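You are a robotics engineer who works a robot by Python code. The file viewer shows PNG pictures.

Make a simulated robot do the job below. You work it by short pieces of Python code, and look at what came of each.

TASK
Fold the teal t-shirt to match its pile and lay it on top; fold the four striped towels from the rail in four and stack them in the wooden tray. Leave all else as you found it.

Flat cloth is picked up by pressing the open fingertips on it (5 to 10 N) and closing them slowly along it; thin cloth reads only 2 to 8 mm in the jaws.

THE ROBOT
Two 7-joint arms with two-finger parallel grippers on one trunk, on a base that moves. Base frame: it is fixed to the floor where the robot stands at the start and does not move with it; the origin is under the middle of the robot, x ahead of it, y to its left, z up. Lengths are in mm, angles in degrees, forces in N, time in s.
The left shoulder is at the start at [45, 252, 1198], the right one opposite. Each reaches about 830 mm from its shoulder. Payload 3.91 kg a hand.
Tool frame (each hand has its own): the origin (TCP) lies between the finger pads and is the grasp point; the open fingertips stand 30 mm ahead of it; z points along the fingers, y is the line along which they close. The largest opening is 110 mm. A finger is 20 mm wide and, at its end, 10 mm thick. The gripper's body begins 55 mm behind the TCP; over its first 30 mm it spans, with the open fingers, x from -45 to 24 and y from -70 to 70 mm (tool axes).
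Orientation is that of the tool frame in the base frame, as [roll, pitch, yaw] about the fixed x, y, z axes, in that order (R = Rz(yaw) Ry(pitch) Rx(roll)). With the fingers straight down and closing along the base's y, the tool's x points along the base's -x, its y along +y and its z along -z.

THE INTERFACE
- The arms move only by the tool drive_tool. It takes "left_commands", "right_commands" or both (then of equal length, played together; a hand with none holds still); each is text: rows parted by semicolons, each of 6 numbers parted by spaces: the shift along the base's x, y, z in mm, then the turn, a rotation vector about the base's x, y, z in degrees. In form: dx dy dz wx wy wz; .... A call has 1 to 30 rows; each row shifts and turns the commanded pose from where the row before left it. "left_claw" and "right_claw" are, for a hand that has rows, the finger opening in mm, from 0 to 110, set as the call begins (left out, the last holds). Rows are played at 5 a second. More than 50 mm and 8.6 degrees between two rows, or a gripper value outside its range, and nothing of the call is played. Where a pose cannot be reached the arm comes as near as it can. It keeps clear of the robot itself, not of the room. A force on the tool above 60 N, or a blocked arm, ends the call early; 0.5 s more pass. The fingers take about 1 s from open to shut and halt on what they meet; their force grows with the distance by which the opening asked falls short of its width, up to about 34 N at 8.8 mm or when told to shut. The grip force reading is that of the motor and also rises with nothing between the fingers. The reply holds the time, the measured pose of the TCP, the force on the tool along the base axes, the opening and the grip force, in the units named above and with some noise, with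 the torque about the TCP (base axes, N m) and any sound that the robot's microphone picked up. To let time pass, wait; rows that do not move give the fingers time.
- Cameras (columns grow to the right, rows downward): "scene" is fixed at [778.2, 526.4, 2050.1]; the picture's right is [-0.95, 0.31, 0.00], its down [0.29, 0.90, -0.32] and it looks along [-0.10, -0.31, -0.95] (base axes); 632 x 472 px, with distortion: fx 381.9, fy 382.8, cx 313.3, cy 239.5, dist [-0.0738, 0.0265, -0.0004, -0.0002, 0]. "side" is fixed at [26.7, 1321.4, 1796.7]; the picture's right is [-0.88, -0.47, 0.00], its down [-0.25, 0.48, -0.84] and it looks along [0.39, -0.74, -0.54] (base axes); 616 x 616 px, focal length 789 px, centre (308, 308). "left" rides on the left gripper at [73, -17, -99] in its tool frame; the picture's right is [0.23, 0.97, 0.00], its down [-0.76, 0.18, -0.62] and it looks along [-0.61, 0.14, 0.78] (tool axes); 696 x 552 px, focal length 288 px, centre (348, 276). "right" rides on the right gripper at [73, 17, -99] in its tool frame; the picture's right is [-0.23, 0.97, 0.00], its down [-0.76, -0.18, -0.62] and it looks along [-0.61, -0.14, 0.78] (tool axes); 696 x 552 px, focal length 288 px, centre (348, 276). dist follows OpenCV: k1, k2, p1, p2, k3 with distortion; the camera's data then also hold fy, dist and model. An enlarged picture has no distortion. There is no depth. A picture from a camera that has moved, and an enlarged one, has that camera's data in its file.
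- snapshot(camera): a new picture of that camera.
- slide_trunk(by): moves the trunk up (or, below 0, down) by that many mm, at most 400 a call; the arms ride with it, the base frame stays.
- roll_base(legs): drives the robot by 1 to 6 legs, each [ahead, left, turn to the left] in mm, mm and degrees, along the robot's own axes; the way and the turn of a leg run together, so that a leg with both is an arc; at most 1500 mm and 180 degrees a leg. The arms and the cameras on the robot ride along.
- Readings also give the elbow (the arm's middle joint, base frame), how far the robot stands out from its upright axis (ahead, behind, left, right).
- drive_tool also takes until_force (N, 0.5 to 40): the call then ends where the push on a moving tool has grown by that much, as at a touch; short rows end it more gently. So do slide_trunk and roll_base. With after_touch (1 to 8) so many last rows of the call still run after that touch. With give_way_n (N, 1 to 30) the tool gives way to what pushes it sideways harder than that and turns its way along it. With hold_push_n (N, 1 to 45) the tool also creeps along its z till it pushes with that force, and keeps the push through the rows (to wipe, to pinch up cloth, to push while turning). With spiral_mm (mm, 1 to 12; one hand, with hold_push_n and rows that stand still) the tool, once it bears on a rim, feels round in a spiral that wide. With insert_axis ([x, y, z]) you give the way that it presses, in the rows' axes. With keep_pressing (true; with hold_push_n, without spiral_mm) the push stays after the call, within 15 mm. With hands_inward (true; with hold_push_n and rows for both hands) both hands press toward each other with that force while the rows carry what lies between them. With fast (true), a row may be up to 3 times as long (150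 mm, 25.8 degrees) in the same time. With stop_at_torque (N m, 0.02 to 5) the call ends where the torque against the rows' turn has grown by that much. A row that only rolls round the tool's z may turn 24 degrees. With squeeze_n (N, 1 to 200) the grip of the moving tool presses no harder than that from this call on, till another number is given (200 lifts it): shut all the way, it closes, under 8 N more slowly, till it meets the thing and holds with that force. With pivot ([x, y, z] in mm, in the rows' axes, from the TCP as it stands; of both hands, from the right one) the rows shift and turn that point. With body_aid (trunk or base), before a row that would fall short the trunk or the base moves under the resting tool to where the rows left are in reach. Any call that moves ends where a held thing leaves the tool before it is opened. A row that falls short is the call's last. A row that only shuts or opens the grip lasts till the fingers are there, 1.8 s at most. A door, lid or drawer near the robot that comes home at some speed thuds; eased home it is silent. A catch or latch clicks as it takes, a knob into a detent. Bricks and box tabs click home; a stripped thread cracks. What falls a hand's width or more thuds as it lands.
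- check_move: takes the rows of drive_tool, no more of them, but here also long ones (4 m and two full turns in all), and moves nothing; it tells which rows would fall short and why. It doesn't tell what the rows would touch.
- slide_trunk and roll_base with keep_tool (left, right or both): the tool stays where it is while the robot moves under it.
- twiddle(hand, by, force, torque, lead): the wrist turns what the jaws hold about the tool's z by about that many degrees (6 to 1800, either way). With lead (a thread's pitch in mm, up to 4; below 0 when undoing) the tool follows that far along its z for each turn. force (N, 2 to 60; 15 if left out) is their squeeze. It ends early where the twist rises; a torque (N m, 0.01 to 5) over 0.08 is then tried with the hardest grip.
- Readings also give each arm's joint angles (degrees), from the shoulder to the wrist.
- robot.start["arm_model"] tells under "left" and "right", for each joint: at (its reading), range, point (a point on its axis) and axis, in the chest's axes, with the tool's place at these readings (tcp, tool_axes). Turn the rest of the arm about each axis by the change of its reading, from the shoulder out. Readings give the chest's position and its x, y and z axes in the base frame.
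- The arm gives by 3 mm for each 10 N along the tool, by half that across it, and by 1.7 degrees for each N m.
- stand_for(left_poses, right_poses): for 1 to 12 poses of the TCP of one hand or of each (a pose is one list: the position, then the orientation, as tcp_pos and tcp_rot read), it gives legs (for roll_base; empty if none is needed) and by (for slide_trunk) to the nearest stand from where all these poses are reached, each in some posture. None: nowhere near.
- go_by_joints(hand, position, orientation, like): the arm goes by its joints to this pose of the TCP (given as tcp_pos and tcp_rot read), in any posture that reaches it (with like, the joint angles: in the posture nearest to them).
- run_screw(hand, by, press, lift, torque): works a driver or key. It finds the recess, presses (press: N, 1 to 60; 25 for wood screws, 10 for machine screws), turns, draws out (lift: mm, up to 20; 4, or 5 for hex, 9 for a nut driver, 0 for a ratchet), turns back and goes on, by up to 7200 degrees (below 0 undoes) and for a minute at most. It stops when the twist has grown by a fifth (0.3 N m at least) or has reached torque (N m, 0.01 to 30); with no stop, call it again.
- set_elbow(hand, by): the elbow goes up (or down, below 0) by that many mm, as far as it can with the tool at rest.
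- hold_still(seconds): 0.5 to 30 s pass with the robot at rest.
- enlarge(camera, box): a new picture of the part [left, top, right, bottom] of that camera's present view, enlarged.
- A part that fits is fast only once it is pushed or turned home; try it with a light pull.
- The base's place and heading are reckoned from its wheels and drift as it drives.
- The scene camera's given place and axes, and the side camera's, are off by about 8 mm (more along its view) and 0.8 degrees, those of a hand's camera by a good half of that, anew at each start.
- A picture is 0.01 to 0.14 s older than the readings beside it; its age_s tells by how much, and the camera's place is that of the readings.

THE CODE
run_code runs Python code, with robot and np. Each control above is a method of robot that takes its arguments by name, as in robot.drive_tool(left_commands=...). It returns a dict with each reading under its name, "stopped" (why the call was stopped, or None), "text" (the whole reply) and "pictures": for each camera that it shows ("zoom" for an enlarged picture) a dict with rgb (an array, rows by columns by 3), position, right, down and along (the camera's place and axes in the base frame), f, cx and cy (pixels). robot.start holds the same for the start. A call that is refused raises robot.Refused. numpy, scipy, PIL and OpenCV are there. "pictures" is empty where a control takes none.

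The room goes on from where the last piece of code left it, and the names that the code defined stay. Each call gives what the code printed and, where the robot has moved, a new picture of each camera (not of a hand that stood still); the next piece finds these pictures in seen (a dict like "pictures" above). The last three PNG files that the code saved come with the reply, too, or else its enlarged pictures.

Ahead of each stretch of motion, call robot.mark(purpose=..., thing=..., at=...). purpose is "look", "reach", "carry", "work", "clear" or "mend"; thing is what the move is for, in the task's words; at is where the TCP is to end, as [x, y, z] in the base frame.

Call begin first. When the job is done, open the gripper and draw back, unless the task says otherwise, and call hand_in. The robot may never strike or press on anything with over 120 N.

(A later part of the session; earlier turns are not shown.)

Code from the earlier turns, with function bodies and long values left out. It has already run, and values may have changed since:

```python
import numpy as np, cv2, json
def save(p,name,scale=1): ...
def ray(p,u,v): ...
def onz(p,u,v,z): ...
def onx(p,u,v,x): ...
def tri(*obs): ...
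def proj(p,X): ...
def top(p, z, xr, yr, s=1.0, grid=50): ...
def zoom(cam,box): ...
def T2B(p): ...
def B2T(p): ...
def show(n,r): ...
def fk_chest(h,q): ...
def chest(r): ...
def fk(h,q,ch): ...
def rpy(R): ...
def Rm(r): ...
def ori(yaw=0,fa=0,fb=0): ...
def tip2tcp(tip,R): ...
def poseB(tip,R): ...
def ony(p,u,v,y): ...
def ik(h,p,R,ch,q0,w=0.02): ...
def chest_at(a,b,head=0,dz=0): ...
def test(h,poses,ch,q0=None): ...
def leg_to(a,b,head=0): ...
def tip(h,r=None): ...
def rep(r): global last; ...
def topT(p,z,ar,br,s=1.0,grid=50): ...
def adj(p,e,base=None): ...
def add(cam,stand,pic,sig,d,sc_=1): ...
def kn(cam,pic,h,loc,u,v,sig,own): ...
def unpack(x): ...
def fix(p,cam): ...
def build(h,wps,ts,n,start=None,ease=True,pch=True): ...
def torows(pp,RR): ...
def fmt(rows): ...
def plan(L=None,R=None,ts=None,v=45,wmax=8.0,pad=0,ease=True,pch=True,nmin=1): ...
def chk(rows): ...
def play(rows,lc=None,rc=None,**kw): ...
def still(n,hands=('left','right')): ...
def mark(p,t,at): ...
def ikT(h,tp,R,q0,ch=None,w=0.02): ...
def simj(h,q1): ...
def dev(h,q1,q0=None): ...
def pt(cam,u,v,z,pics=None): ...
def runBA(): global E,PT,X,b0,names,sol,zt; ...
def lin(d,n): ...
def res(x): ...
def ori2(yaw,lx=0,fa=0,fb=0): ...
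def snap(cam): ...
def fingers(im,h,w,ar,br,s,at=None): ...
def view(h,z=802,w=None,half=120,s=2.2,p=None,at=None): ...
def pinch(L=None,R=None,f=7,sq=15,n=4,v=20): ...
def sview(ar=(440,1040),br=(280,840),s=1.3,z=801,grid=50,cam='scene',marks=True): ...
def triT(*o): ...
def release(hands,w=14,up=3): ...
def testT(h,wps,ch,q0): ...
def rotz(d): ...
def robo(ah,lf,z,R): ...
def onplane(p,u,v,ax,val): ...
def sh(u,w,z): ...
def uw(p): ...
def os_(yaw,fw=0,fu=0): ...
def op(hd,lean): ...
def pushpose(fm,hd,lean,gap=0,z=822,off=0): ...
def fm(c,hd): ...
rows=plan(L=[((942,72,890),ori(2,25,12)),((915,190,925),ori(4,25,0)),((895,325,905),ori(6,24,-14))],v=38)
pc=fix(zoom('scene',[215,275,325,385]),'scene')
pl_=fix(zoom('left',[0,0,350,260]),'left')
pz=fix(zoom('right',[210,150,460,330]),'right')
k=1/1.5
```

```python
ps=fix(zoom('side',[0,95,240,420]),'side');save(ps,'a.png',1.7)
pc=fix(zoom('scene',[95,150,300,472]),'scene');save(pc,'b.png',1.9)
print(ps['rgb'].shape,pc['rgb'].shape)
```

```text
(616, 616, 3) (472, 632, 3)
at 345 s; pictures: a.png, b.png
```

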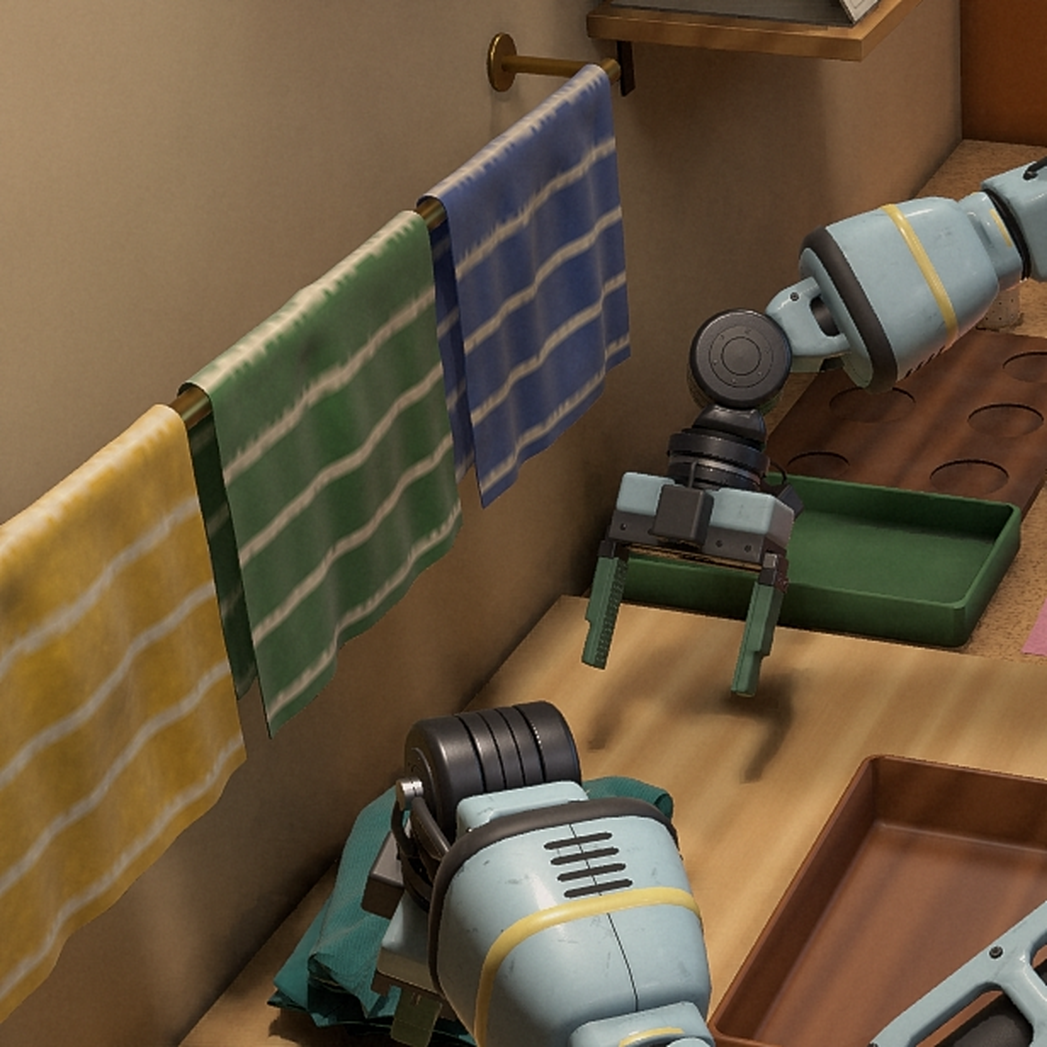

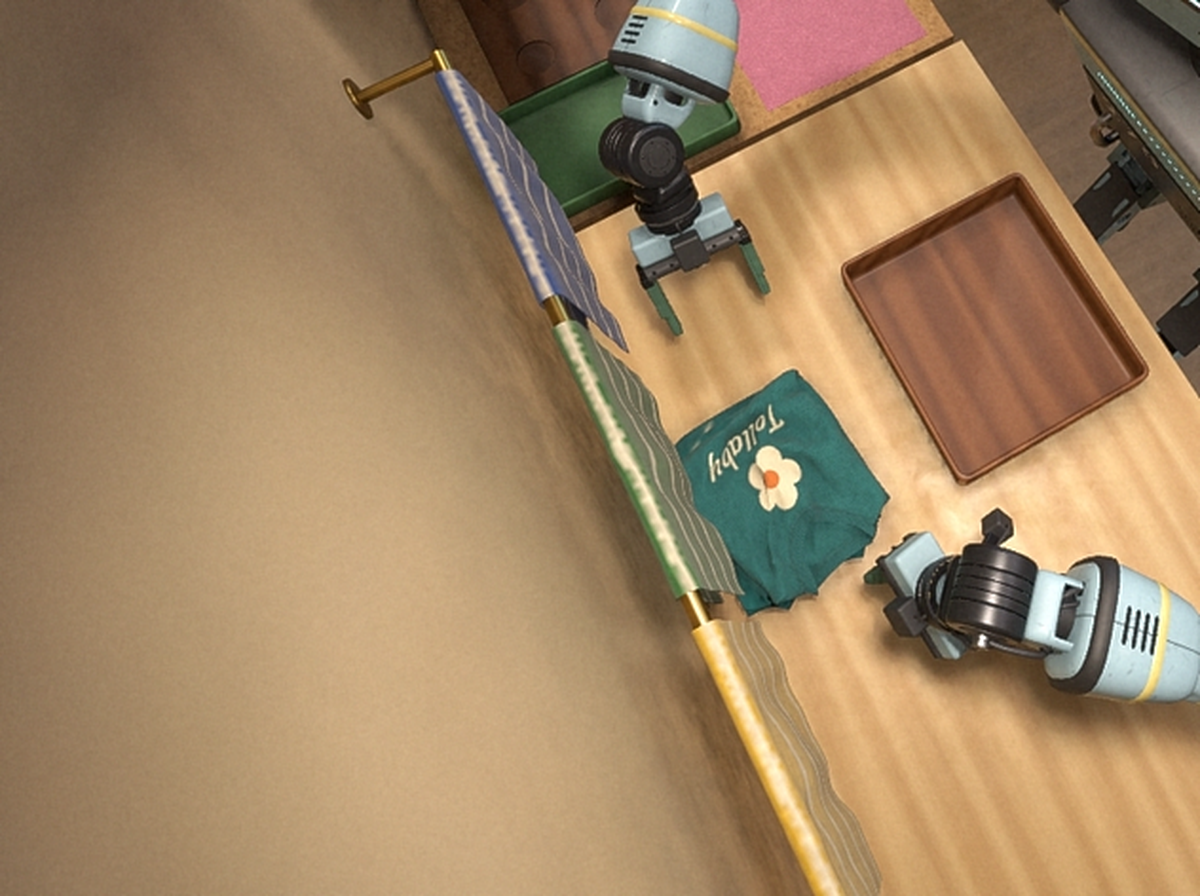

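```python
k1,k2=1/1.7,1/1.9
for nm,a,b in (('bar YG',(190,404),(695,610)),('bar GB',(431,212),(556,310)),('bar end',(612,68),(440,58)),('G front L',(271,737),(743,595)),('G back L',(240,698),(722,601)),('B front L',(483,507),(629,352)),('B back L',(461,482),(586,320)),('Y front R',(245,757),(757,622)),('G top L',(190,384),(683,594)),('G top R',(408,211),(566,321)),('Y top R',(160,405),(706,623)),('B top L',(428,197),(548,299)),('B top R',(593,64),(447,69))):
    print(nm,triT((ps,a[0]*k1,a[1]*k1),(pc,b[0]*k2,b[1]*k2)))
for u,v in((843,268),(1018,174),(1148,372),(962,483)): print('tray',B2T(onz(pc,u*k2,v*k2,859)).round(0))
def pair(c,phi,z,half=100,lean=0,side=0):
    """two hands closing along the pair's forward axis; returns (left,right) poses"""
    Rz=rotz(phi);e=Rz@[0,1,0];c=np.r_[c,z]
    return (c+half*e,Rz@ori(-90,lean,side)),(c-half*e,Rz@ori(90,lean,-side))
qL=[85,30,-80,90,70,-90,-50];qR=[92,25,-90,90,70,-85,0]
for base,tw in(((338,300,0),422),((338,230,0),152)):
    ch=chest_at(*base);print('base',base)
    seq=[pair((1008,tw),0,1222,lean=30),pair((865,tw),0,1375,lean=50),pair((865,440),0,1020,lean=15),pair((640,440),0,810,lean=25),pair((755,440),-90,802,half=85),pair((620,200),-30,1000,half=85),pair((566,140),0,960,half=85,lean=-10),pair((688,140),0,820,half=85,lean=-25)]
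    testT('left',[s[0] for s in seq],ch,qL);testT('right',[s[1] for s in seq],ch,qR)
```

```text
bar YG (array([1009.3,  281.3, 1222.6]), [2.1, 2.1])
bar GB (array([1004.9,   14.5, 1221.1]), [2.0, 2.0])
bar end (array([1000.6, -254.7, 1219.1]), [1.2, 1.2])
G front L (array([1002.8,  273.4, 1014.3]), [0.3, 0.3])
G back L (array([1019.4,  270.2, 1035.5]), [0.1, 0.1])
B front L (array([ 995.8,    9.3, 1020.8]), [0.7, 0.7])
B back L (array([1028.3,  -43.1, 1009.2]), [9.2, 9.2])
Y front R (array([1001.8,  301.7, 1019.7]), [0.2, 0.2])
G top L (array([1013.2,  268.2, 1227.3]), [0.2, 0.2])
G top R (array([1004.1,   33.4, 1230.1]), [2.6, 2.6])
Y top R (array([1009.5,  296.9, 1229.8]), [3.1, 3.1])
B top L (array([1007.4,    6.4, 1227.5]), [0.1, 0.1])
B top R (array([ 999.9, -230.5, 1230.9]), [1.9, 1.9])
tray [749. -11. 859.]
tray [502.  -8. 859.]
tray [504. 280. 859.]
tray [757. 279. 859.]
base (338, 300, 0)
  left [1008.  522. 1222.] err 0.0 [120.  28. -67.  70.  69. -96. -53.] elbow [ 682.  685. 1263.] d 559
  left [ 865.  522. 1375.] err 0.0 [ 131.   40.  -57.  103.   71. -107.  -36.] elbow [ 631.  744. 1312.] d 448
  left [ 865.  540. 1020.] err 0.0 [100.  48. -71. 108.  74. -95. -34.] elbow [ 625.  779. 1165.] d 427
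  left [640. 540. 810.] err 5.5 [ 64.  64. -93. 144.  17. -80.  -1.] elbow [ 503.  837. 1072.] d 256
  left [840. 440. 802.] err 0.0 [  84.   29.  -83.   88.   68.  -83. -121.] elbow [ 660.  686. 1069.] d 503
  left [ 662.  274. 1000.] err 0.0 [  98.    8.  -76.  115.   84. -106.  -15.] elbow [ 711.  567. 1137.] d 395
  left [566. 225. 960.] err 0.0 [  90.   -3.  -80.  115.   85. -104.   26.] elbow [ 696.  507. 1090.] d 395
  left [688. 225. 820.] err 0.0 [ 81.  -1. -84.  75.  85. -95. -14.] elbow [ 675.  514. 1041.] d 545
  right [1008.  322. 1222.] err 0.0 [129.  -7. -80.  40.  74. -89. -43.] elbow [ 690.  119. 1309.] d 622
  right [ 865.  322. 1375.] err 0.0 [ 143.    6.  -73.   82.   71. -102.  -19.] elbow [ 657.   44. 1389.] d 524
  right [ 865.  340. 1020.] err 0.0 [111.   5. -85.  84.  76. -92. -13.] elbow [ 717.   46. 1206.] d 517
  right [640. 340. 810.] err 0.0 [  85.    2. -109.  117.   38.  -98.   30.] elbow [ 682.   65. 1050.] d 385
  right [670. 440. 802.] err 0.0 [  67.  -10.  -79.   84.   45. -101.   85.] elbow [624. 137. 985.] d 517
  right [ 578.  126. 1000.] err 38.0 [  85.   38.  -59.  144.   95. -115.   42.] elbow [ 641. -137. 1096.] d 256
  right [566.  55. 960.] err 28.2 [  62.   55.  -44.  144.   92. -115.   -9.] elbow [ 538. -214. 1061.] d 256
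  right [688.  55. 820.] err 0.0 [  61.   44.  -57.  105.   77. -109.  -36.] elbow [ 564. -165. 1016.] d 437
base (338, 230, 0)
  left [1008.  252. 1222.] err 0.0 [124.   1. -71.  51.  66. -94. -43.] elbow [ 703.  458. 1290.] d 603
  left [ 865.  252. 1375.] err 0.0 [ 136.   10.  -64.   88.   65. -109.  -22.] elbow [ 675.  516. 1357.] d 502
  left [ 865.  540. 1020.] err 0.0 [102.  58. -74. 107.  78. -90. -42.] elbow [ 585.  747. 1180.] d 431
  left [640. 540. 810.] err 0.0 [ 67.  79. -97. 144.  17. -65.  -6.] elbow [ 447.  804. 1135.] d 257
  left [840. 440. 802.] err 0.0 [  87.   38.  -87.   91.   72.  -79. -126.] elbow [ 641.  665. 1091.] d 492
  left [ 662.  274. 1000.] err 0.0 [106.  22. -82. 125.  91. -97. -17.] elbow [ 703.  577. 1180.] d 349
  left [566. 225. 960.] err 0.0 [100.  10. -86. 127.  92. -93.  27.] elbow [ 711.  513. 1141.] d 340
  left [688. 225. 820.] err 0.0 [ 87.  11. -92.  87.  92. -89. -14.] elbow [ 689.  516. 1068.] d 506
  right [1008.   52. 1222.] err 0.0 [126.  25. -77.  69.  76. -91. -48.] elbow [ 684. -134. 1290.] d 563
  right [ 865.   52. 1375.] err 0.0 [ 139.   36.  -69.  101.   75. -102.  -30.] elbow [ 625. -196. 1348.] d 453
  right [ 865.  340. 1020.] err 0.0 [110.  -7. -84.  70.  74. -92. -14.] elbow [ 709.   49. 1203.] d 560
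  right [640. 340. 810.] err 0.0 [  86.  -10. -108.  104.   42.  -96.   30.] elbow [ 674.   63. 1058.] d 440
  right [670. 440. 802.] err 0.0 [ 73. -23. -84.  65.  50. -93.  85.] elbow [ 620.  135. 1023.] d 572
  right [ 578.  126. 1000.] err 8.6 [  88.   24.  -66.  144.   91. -115.   56.] elbow [ 680. -132. 1092.] d 256
  right [566.  55. 960.] err 17.3 [  72.   41.  -57.  144.   91. -115.    8.] elbow [ 606. -219. 1048.] d 256
  right [688.  55. 820.] err 0.0 [  68.   36.  -67.  104.   79. -106.  -27.] elbow [ 602. -197. 1017.] d 443
at 345 s; pictures: none, as the robot has not moved
```

```python
def bar(b): return np.array([1004.7+0.0162*b,b,1221+0.0065*b])
def railpose(bl,br,lean,back,d=(0,0,0)):
    out=[]
    for b,y in((bl,-90),(br,90)):
        R=ori(y,lean);out.append((bar(b)+np.array(d)-back*R[:,2],R))
    return out
mark('reach','green striped towel',bar(152))
rep(robot.roll_base(legs=[leg_to(265,152,0)]))
Lp,Rp=railpose(245,58,48,45)
rows=plan(L=[((830,300,1080),ori(-45,36,-6)),(Lp[0]-[50,0,-25],Lp[1]),Lp],R=[((830,-10,1080),ori(88,25,20)),(Rp[0]-[50,0,-25],Rp[1]),Rp],v=48)
if chk(rows):
    play(rows,lc=46,rc=46)
    save(snap('left'),'a.png',1.4);save(snap('right'),'b.png',1.4)
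```

```text
t 346.2 stopped None base [262. 150.] 0.0 chest [ 289.  154. 1205.]
  left tip [825.8 332.6 905.1] z [ 0.39 -0.25 -0.89] y [ 0.    0.96 -0.27] F [ 0.  -0.3  0. ] w 39.8 gf 0.0 q [ 71.  41. -56. 104.  56. -76.  54.] el [ 529.  606. 1047.]
  right tip [815.4 -37.1 880.3] z [ 0.08  0.64 -0.76] y [-0.99  0.12 -0.  ] F [ 0.2 -0.2 -0.8] w 99.7 gf 0.0 q [ 97.  48. -97.  83. 122. -49. -66.] el [ 545. -327. 1143.]
  > stops so far: 1
15 rows: every row is in reach
t 349.7 stopped None base [262. 150.] 0.0 chest [ 289.  154. 1206.]
  left tip [ 975.6  245.5 1252.5] z [ 0.74  0.   -0.67] y [0.67 0.   0.74] F [ 0.1 -1.2  0. ] w 45.8 gf 0.1 q [121.  14. -71.  68.  54. -84. -41.] el [ 630.  459. 1273.]
  right tip [ 972.    58.2 1250.4] z [ 0.74 -0.   -0.67] y [-0.67 -0.   -0.74] F [-0.   0.4 -0.3] w 45.5 gf 0.1 q [ 139.   16. -104.   69.   79.  -67.  -33.] el [ 597. -161. 1354.]
  > left joints allow a turn about the tool's z of: [140.0, -250.0]
  > right joints allow a turn about the tool's z of: [210.0, -140.0]
  > stops so far: 1
at 350 s; pictures: scene, right, left, side, a.png, b.png
```

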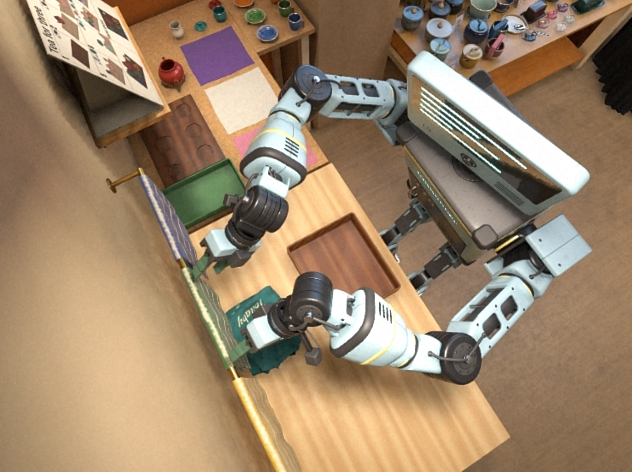

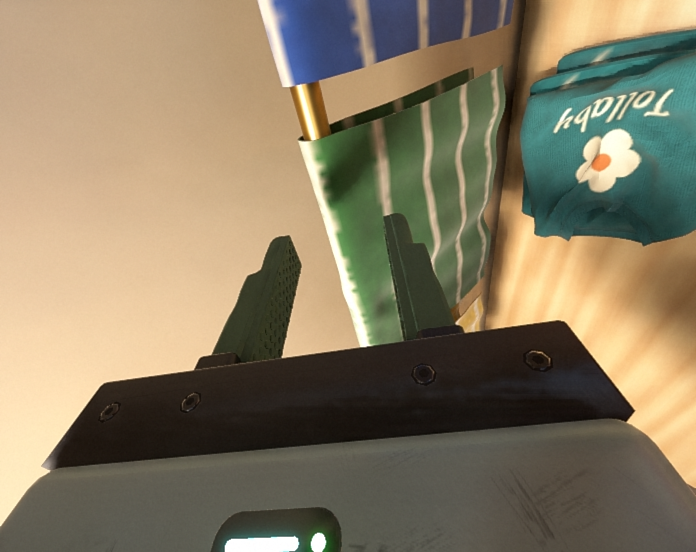

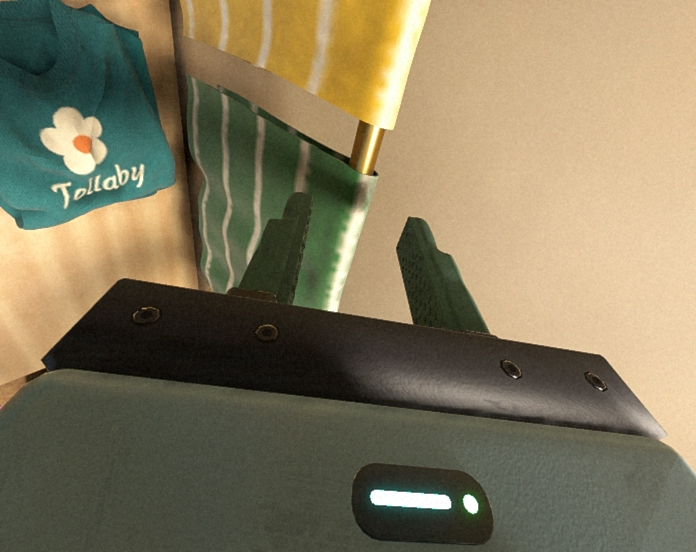

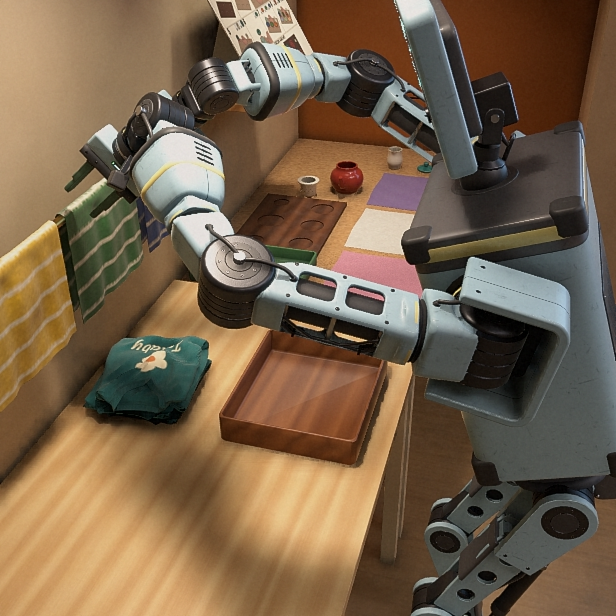

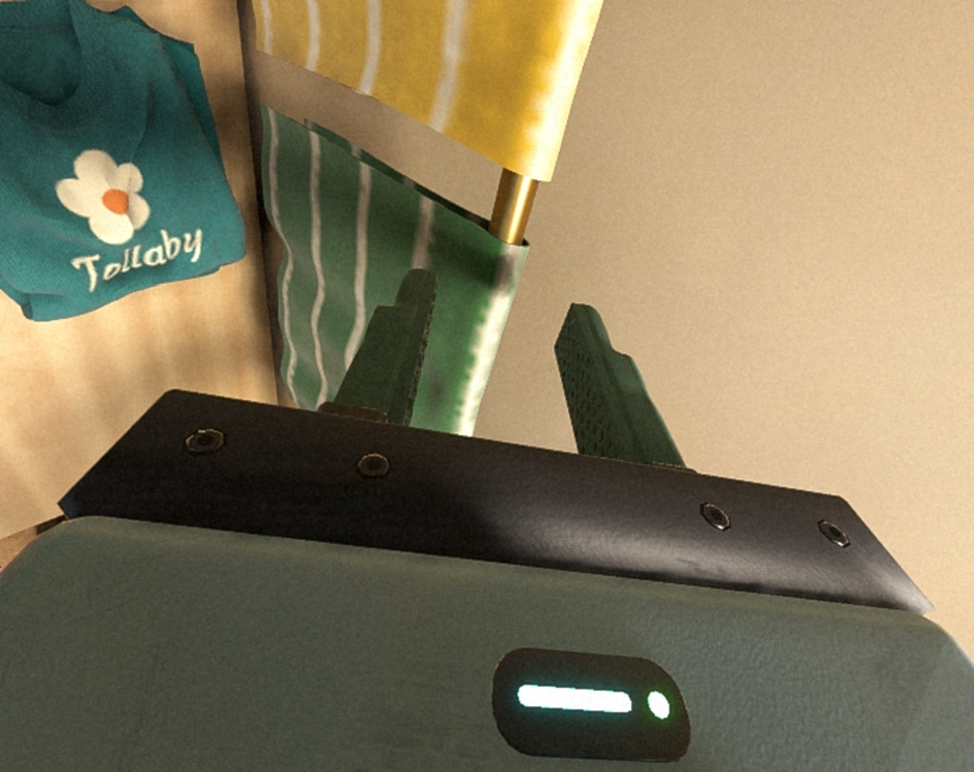

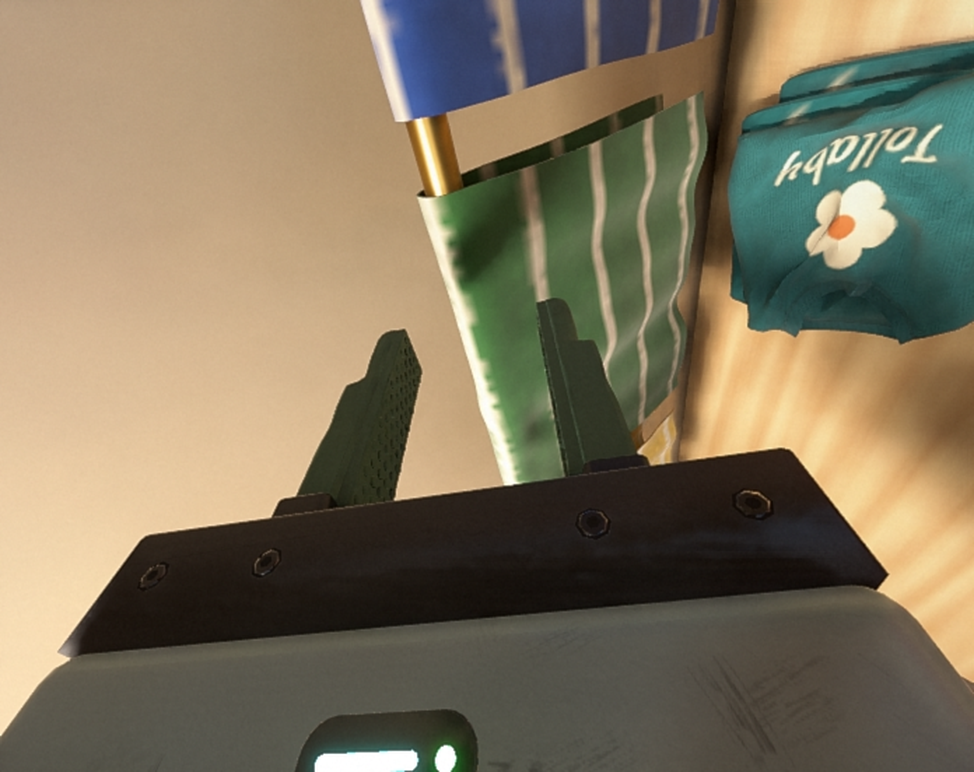

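```python
def ray(p,u,v):
    o=B2T(p['position']);d=B2T(np.array(p['along'])+(u-p['cx'])/p['f']*np.array(p['right'])+(v-p['cy'])/p['f']*np.array(p['down']));return o,d/np.linalg.norm(d)
def intool(h,p,u,v,depth):
    t,R=tip(h);o,d=ray(p,u,v);s=(depth-(o-t)@R[:,2])/(d@R[:,2]);X=o+s*d;return X.round(1),(R.T@(X-t)).round(1)
PL,PR=snap('left'),snap('right');k=1/1.4
for nm,h,p,u,v in(('L bar@green','left',PL,507,240),('L bar lo','left',PL,491,232),('L bar hi','left',PL,523,243),('L bar@yellow','left',PL,520,175),('R bar@green','right',PR,444,193),('R lo','right',PR,463,188),('R hi','right',PR,427,196),('R bar@blue','right',PR,426,118)):
    print(nm,*intool(h,p,u*k,v*k,45))
print(triT((PL,513*k,208*k),(ps,190*k1,404*k1),(pc,695*k2,610*k2)),triT((PR,435*k,155*k),(ps,431*k1,212*k1),(pc,556*k2,310*k2)))
z1=fix(zoom('scene',[180,240,270,380]),'scene');z2=fix(zoom('side',[50,130,170,250]),'side')
for z,nm in((z1,'a.png'),(z2,'b.png')):
    im=z['rgb'].copy()
    for h in('left','right'):
        t,R=tip(h)
        for s in(-1,1):
            for x in(-10,10):
                uv=proj(z,T2B(np.array([t+s*23*R[:,1]+x*R[:,0]])))[0];cv2.circle(im,(int(uv[0]),int(uv[1])),2,(255,0,0),-1)
    save(im,nm,1.6)
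```

```text
L bar@green [1009.4  256.5 1222.8] [11.   0.5 45. ]
L bar lo [1004.4  258.3 1217.3] [12.8 -6.9 45. ]
L bar hi [1014.1  256.7 1228. ] [11.2  7.5 45. ]
L bar@yellow [1008.6  282.  1222. ] [36.4 -0.6 45. ]
R bar@green [1008.4   17.8 1223.8] [40.3 -4.8 45. ]
R lo [1003.2   17.7 1218.1] [40.3  2.9 45. ]
R hi [1012.9   17.3 1228.8] [ 40.7 -11.6  45. ]
R bar@blue [1007.8   -7.  1223.2] [65.1 -3.9 45. ]
(array([1044.8,   71. , 1221.1]), [6.7, 0.9, 6.3]) (array([ 989.7, -190.4, 1219.4]), [5.4, 2.0, 5.4])
at 350 s; pictures: a.png, b.png
```

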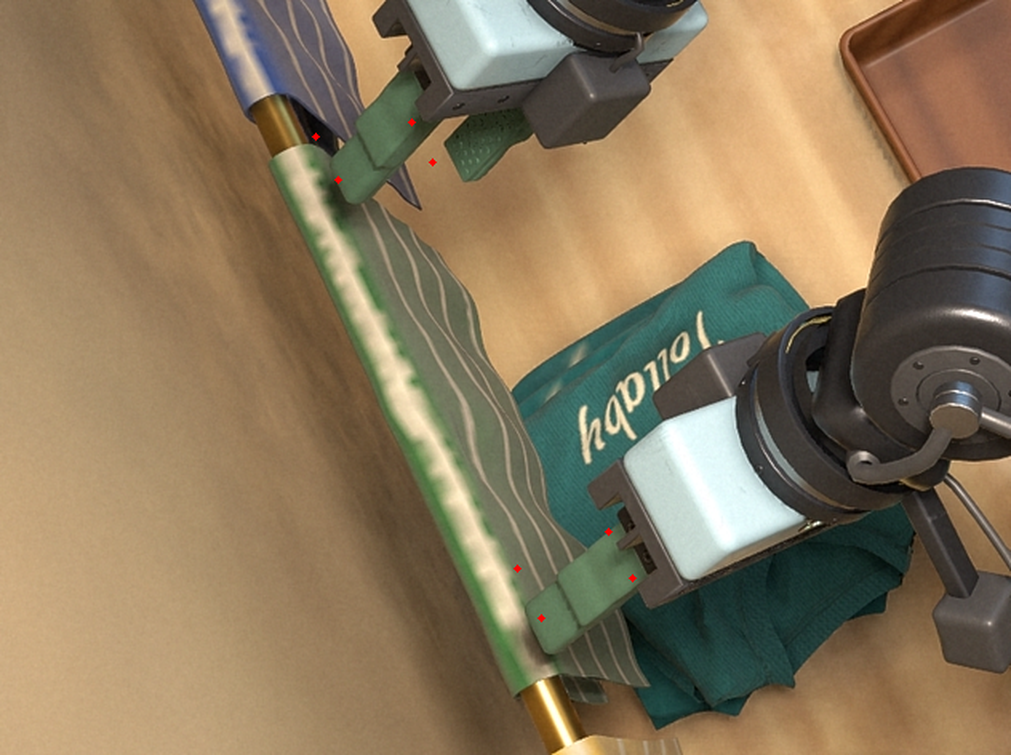

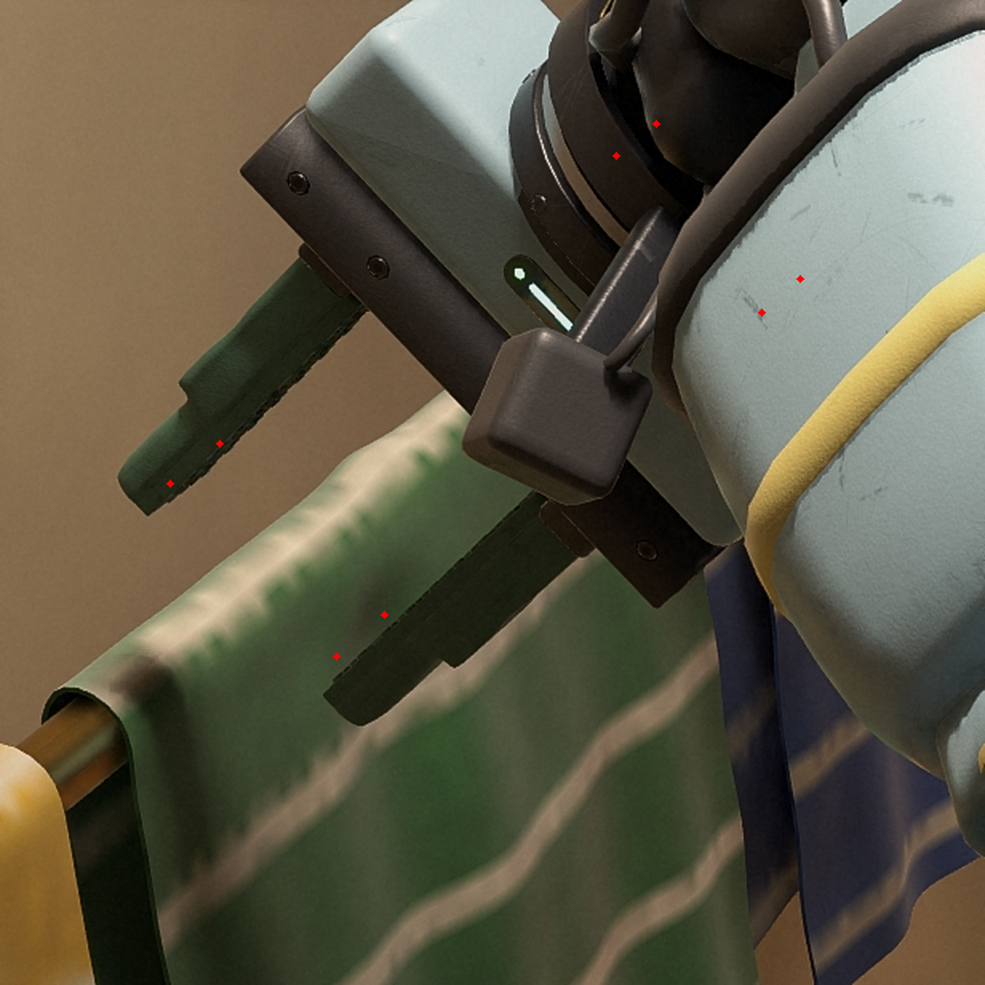

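```python
rayT=ray
def ray(p,u,v):
    o,d=rayT(p,u,v);return T2B(o),T2B(d)
def intool(h,p,u,v,depth):
    t,R=tip(h);o,d=rayT(p,u,v);s=(depth-(o-t)@R[:,2])/(d@R[:,2]);X=o+s*d;return X.round(1),(R.T@(X-t)).round(1)
print(triT((ps,190*k1,404*k1),(pc,695*k2,610*k2)))
DR=np.array([-3.,13,0])
BL,BR=np.array([1010.5,231,1221.8]),np.array([1009,43,1223.])
RL,RR=ori(-90,48),ori(90,48);zt=RL[:,2]
rows=plan(L=[(BL-22*zt,RL),(BL+5*zt,RL)],R=[(BR-22*zt,RR),(BR+5*zt,RR)],v=16)
if chk(rows):
    play(rows)
    play(still(3),0,0,squeeze_n=9)
    save(zoom('side',[40,150,140,250]),'a.png',1.4)
```

```text
(array([1009.3,  281.3, 1222.6]), [2.1, 2.1])
5 rows: every row is in reach
t 351.1 stopped None base [262. 150.] 0.0 chest [ 290.  154. 1206.]
  left tip [1014.4  231.  1218.1] z [ 0.74  0.   -0.67] y [0.67 0.   0.74] F [ 0.4 -1.4  0.3] w 45.8 gf 0.2 q [118.   9. -72.  56.  52. -77. -44.] el [ 637.  426. 1259.]
  right tip [1013.4   42.8 1220.2] z [ 0.74  0.   -0.67] y [-0.67  0.   -0.74] F [ 0.5  0.2 -0.5] w 45.5 gf 0.0 q [ 134.   14. -104.   60.   78.  -62.  -38.] el [ 612. -151. 1327.]
  > left joints allow a turn about the tool's z of: [130.0, -250.0]
  > right joints allow a turn about the tool's z of: [210.0, -130.0]
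  > stops so far: 1
t 353.8 stopped None base [262. 150.] 0.0 chest [ 289.  154. 1206.]
  left tip [1014.2  231.1 1218.5] z [ 0.74 -0.   -0.67] y [0.67 0.   0.74] F [ 1.9 -1.   0.3] w 18.5 gf 7.3 q [118.   9. -72.  56.  52. -77. -44.] el [ 637.  427. 1259.]
  right tip [1011.2   42.4 1221.2] z [ 0.74  0.   -0.67] y [-0.67  0.01 -0.74] F [-3.5  0.8  0.7] w 15.8 gf 5.8 q [ 134.   14. -104.   60.   78.  -62.  -38.] el [ 612. -152. 1327.]
  > left joints allow a turn about the tool's z of: [130.0, -250.0]
  > right joints allow a turn about the tool's z of: [210.0, -130.0]
  > stops so far: 1
at 354 s; pictures: scene, right, left, side, a.png
```

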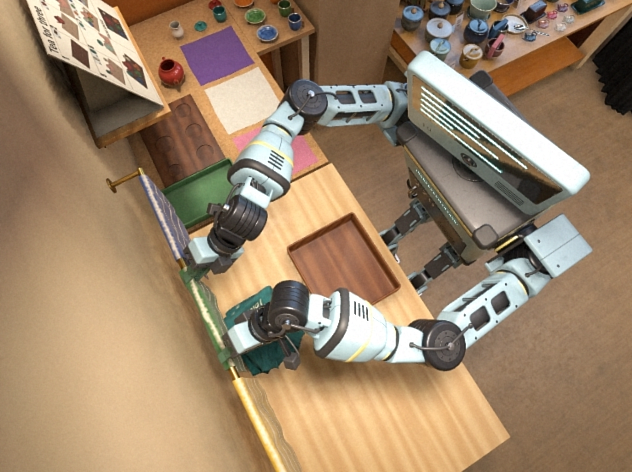

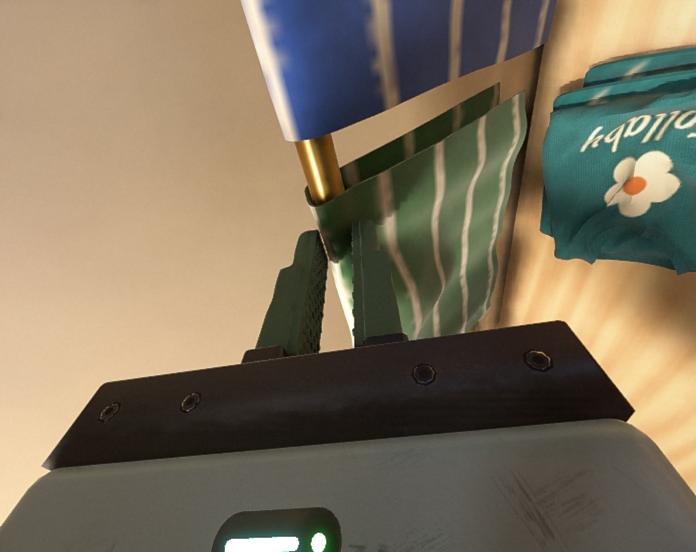

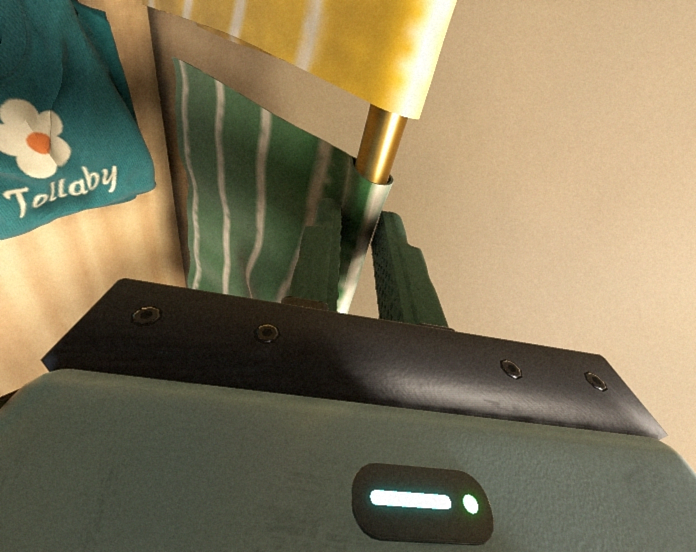

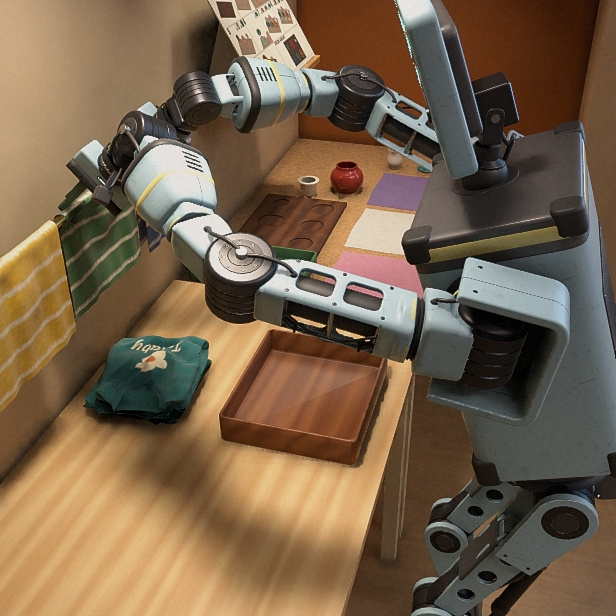

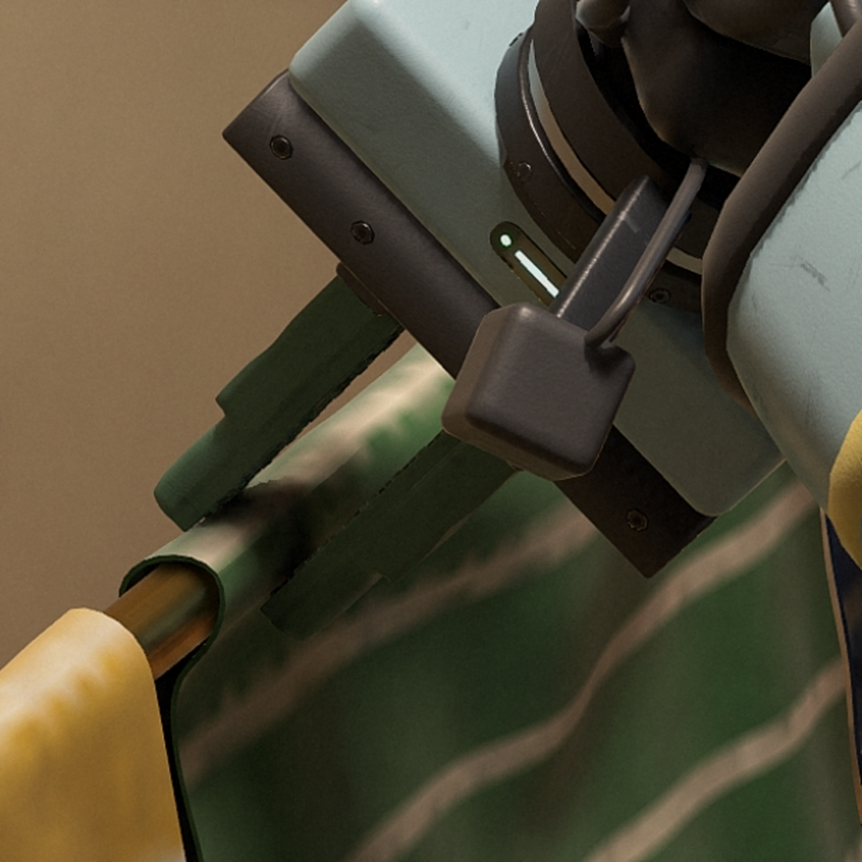

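```python
mark('carry','green striped towel',(620,440,810))
rows=plan(L=[(BL-24*zt,RL)],R=[(BR-24*zt,RR)],v=6)
play(rows,0,0,squeeze_n=12)
save(zoom('side',[40,150,140,250]),'a.png',1.4)
```

```text
t 355.3 stopped stopped in row 5 (left hand): the held thing left the tool; the commanded pose is now the measured one base [262. 150.] 0.0 chest [ 290.  154. 1206.]
  left tip [ 997.1  230.2 1233.8] z [ 0.75 -0.   -0.67] y [0.67 0.   0.75] F [ 0.5 -1.1  0.2] w 0.9 gf 0.1 q [119.  10. -71.  61.  52. -80. -42.] el [ 635.  437. 1264.]
  right tip [ 996.7   42.9 1234. ] z [ 0.75  0.   -0.67] y [-0.67  0.   -0.75] F [ 0.7  0.5 -0.4] w 2.0 gf 34.0 q [ 136.   16. -103.   65.   78.  -64.  -36.] el [ 606. -162. 1337.]
  > left joints allow a turn about the tool's z of: [130.0, -250.0]
  > right joints allow a turn about the tool's z of: [210.0, -130.0]
  > stops so far: 1
  > stopped in row 5 (left hand): the held thing left the tool; the commanded pose is now the measured one
at 356 s; pictures: scene, right, left, side, a.png
```

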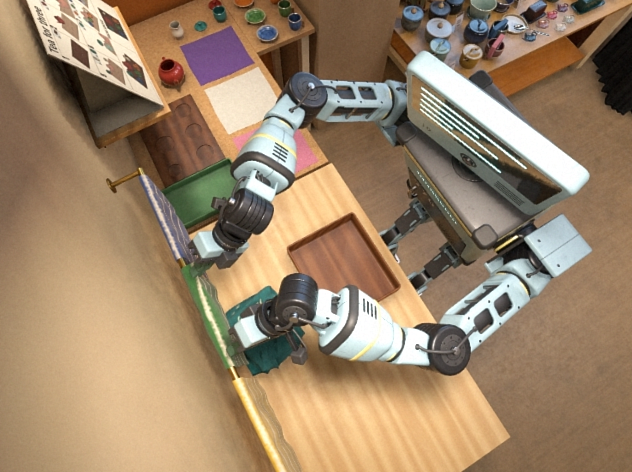

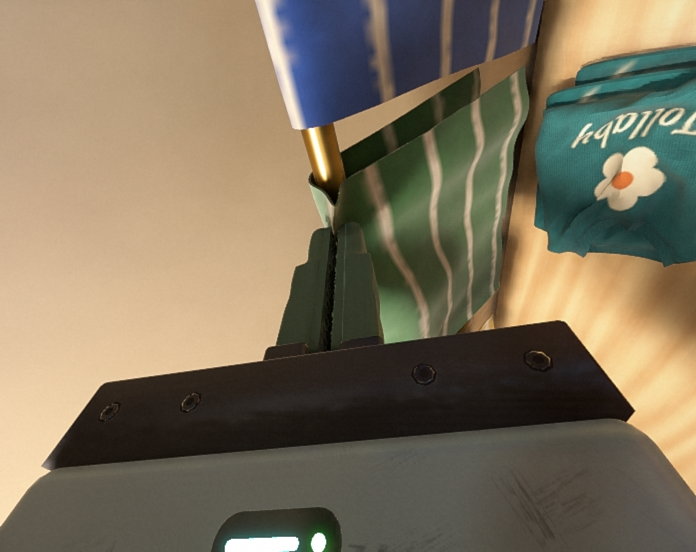

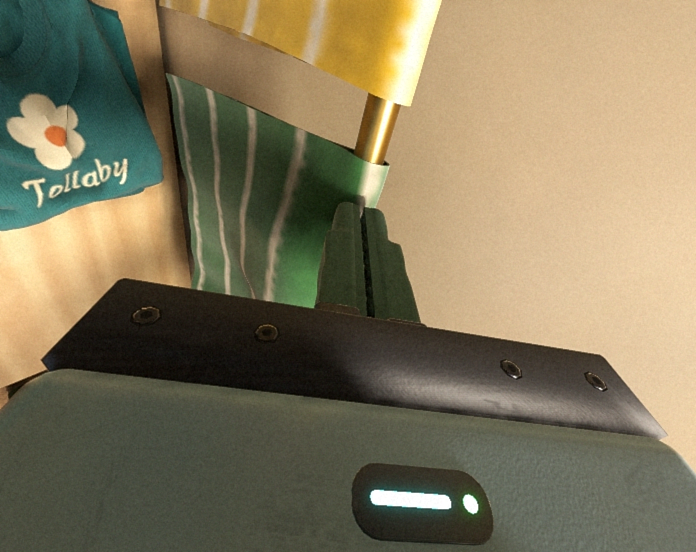

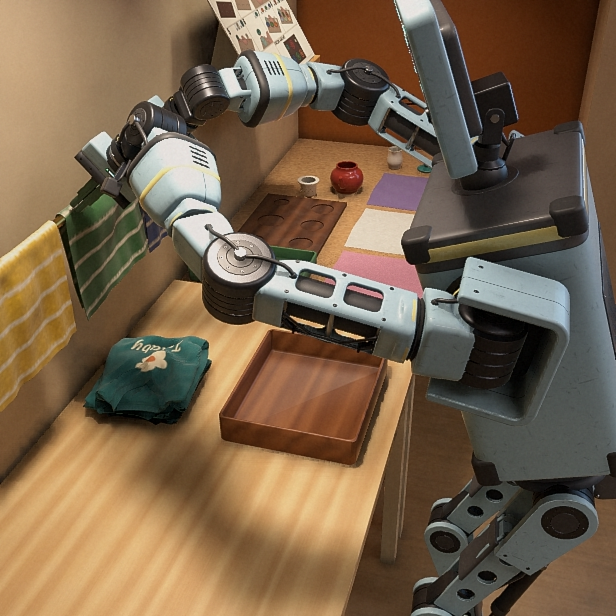

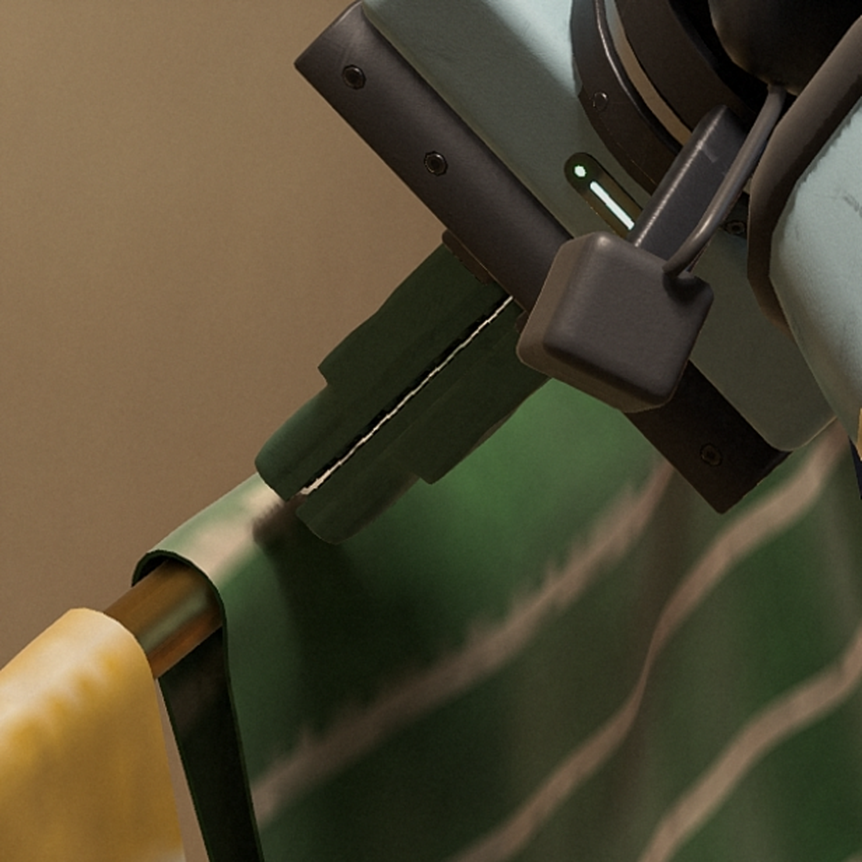

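```python
mark('mend','green striped towel',BL)
play(still(2,('left',)),lc=16)
pinch(L=[(BL-8*zt,RL)],f=6,sq=15,v=8)
save(zoom('side',[40,150,140,250]),'a.png',1.4)
```

```text
t 356.4 stopped None base [262. 150.] 0.0 chest [ 290.  154. 1206.]
  left tip [ 997.   230.3 1234. ] z [ 0.75 -0.   -0.67] y [ 0.67 -0.    0.75] F [ 0.4 -1.3  0.4] w 15.8 gf 0.1 q [119.  10. -71.  61.  52. -80. -42.] el [ 635.  437. 1264.]
  right tip [ 997.    42.6 1234. ] z [ 0.75  0.   -0.67] y [-0.67  0.   -0.75] F [ 0.6  0.2 -0.4] w 2.2 gf 14.5 q [ 136.   16. -103.   65.   78.  -64.  -36.] el [ 606. -163. 1336.]
  > left joints allow a turn about the tool's z of: [130.0, -250.0]
  > stops so far: 1
t 357.2 stopped None base [262. 150.] 0.0 chest [ 290.  154. 1206.]
  left tip [1004.5  231.  1227.3] z [ 0.75 -0.   -0.67] y [ 0.67 -0.    0.75] F [ 0.1 -1.4  0.5] w 15.8 gf 0.1 q [119.  10. -72.  59.  52. -79. -43.] el [ 636.  434. 1261.]
  right tip [ 997.    42.6 1234. ] z [ 0.75  0.   -0.67] y [-0.67  0.   -0.75] F [ 0.8  0.4 -0.4] w 2.2 gf 14.3 q [ 136.   16. -103.   65.   78.  -64.  -36.] el [ 606. -163. 1337.]
  > left joints allow a turn about the tool's z of: [130.0, -250.0]
  > stops so far: 1
t 358.5 stopped None base [262. 150.] 0.0 chest [ 289.  153. 1206.]
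  left tip [1010.2  231.  1222.2] z [ 0.75 -0.   -0.67] y [0.67 0.   0.75] F [-2.5 -0.8  3.3] w 16.1 gf 0.5 q [118.   9. -72.  57.  51. -78. -44.] el [ 636.  430. 1258.]
  right tip [ 995.7   42.5 1234.5] z [ 0.75  0.   -0.67] y [-0.67  0.   -0.75] F [ 0.4  0.2 -0.5] w 2.2 gf 14.3 q [ 136.   16. -103.   65.   78.  -64.  -36.] el [ 606. -162. 1337.]
  > left joints allow a turn about the tool's z of: [130.0, -250.0]
  > stops so far: 1
t 360.3 stopped None base [262. 150.] 0.0 chest [ 288.  153. 1206.]
  left tip [1007.9  229.8 1225.4] z [ 0.74 -0.01 -0.67] y [0.67 0.   0.74] F [-3.9 -1.7  4. ] w 2.2 gf 13.9 q [118.   9. -71.  58.  52. -78. -44.] el [ 636.  429. 1260.]
  right tip [ 995.6   42.4 1234.5] z [ 0.75  0.   -0.67] y [-0.67  0.   -0.75] F [ 0.5  0.5 -0.5] w 2.2 gf 13.9 q [ 136.   16. -103.   65.   78.  -64.  -36.] el [ 606. -162. 1336.]
  > left joints allow a turn about the tool's z of: [130.0, -250.0]
  > stops so far: 1
at 361 s; pictures: scene, left, side, a.png
```

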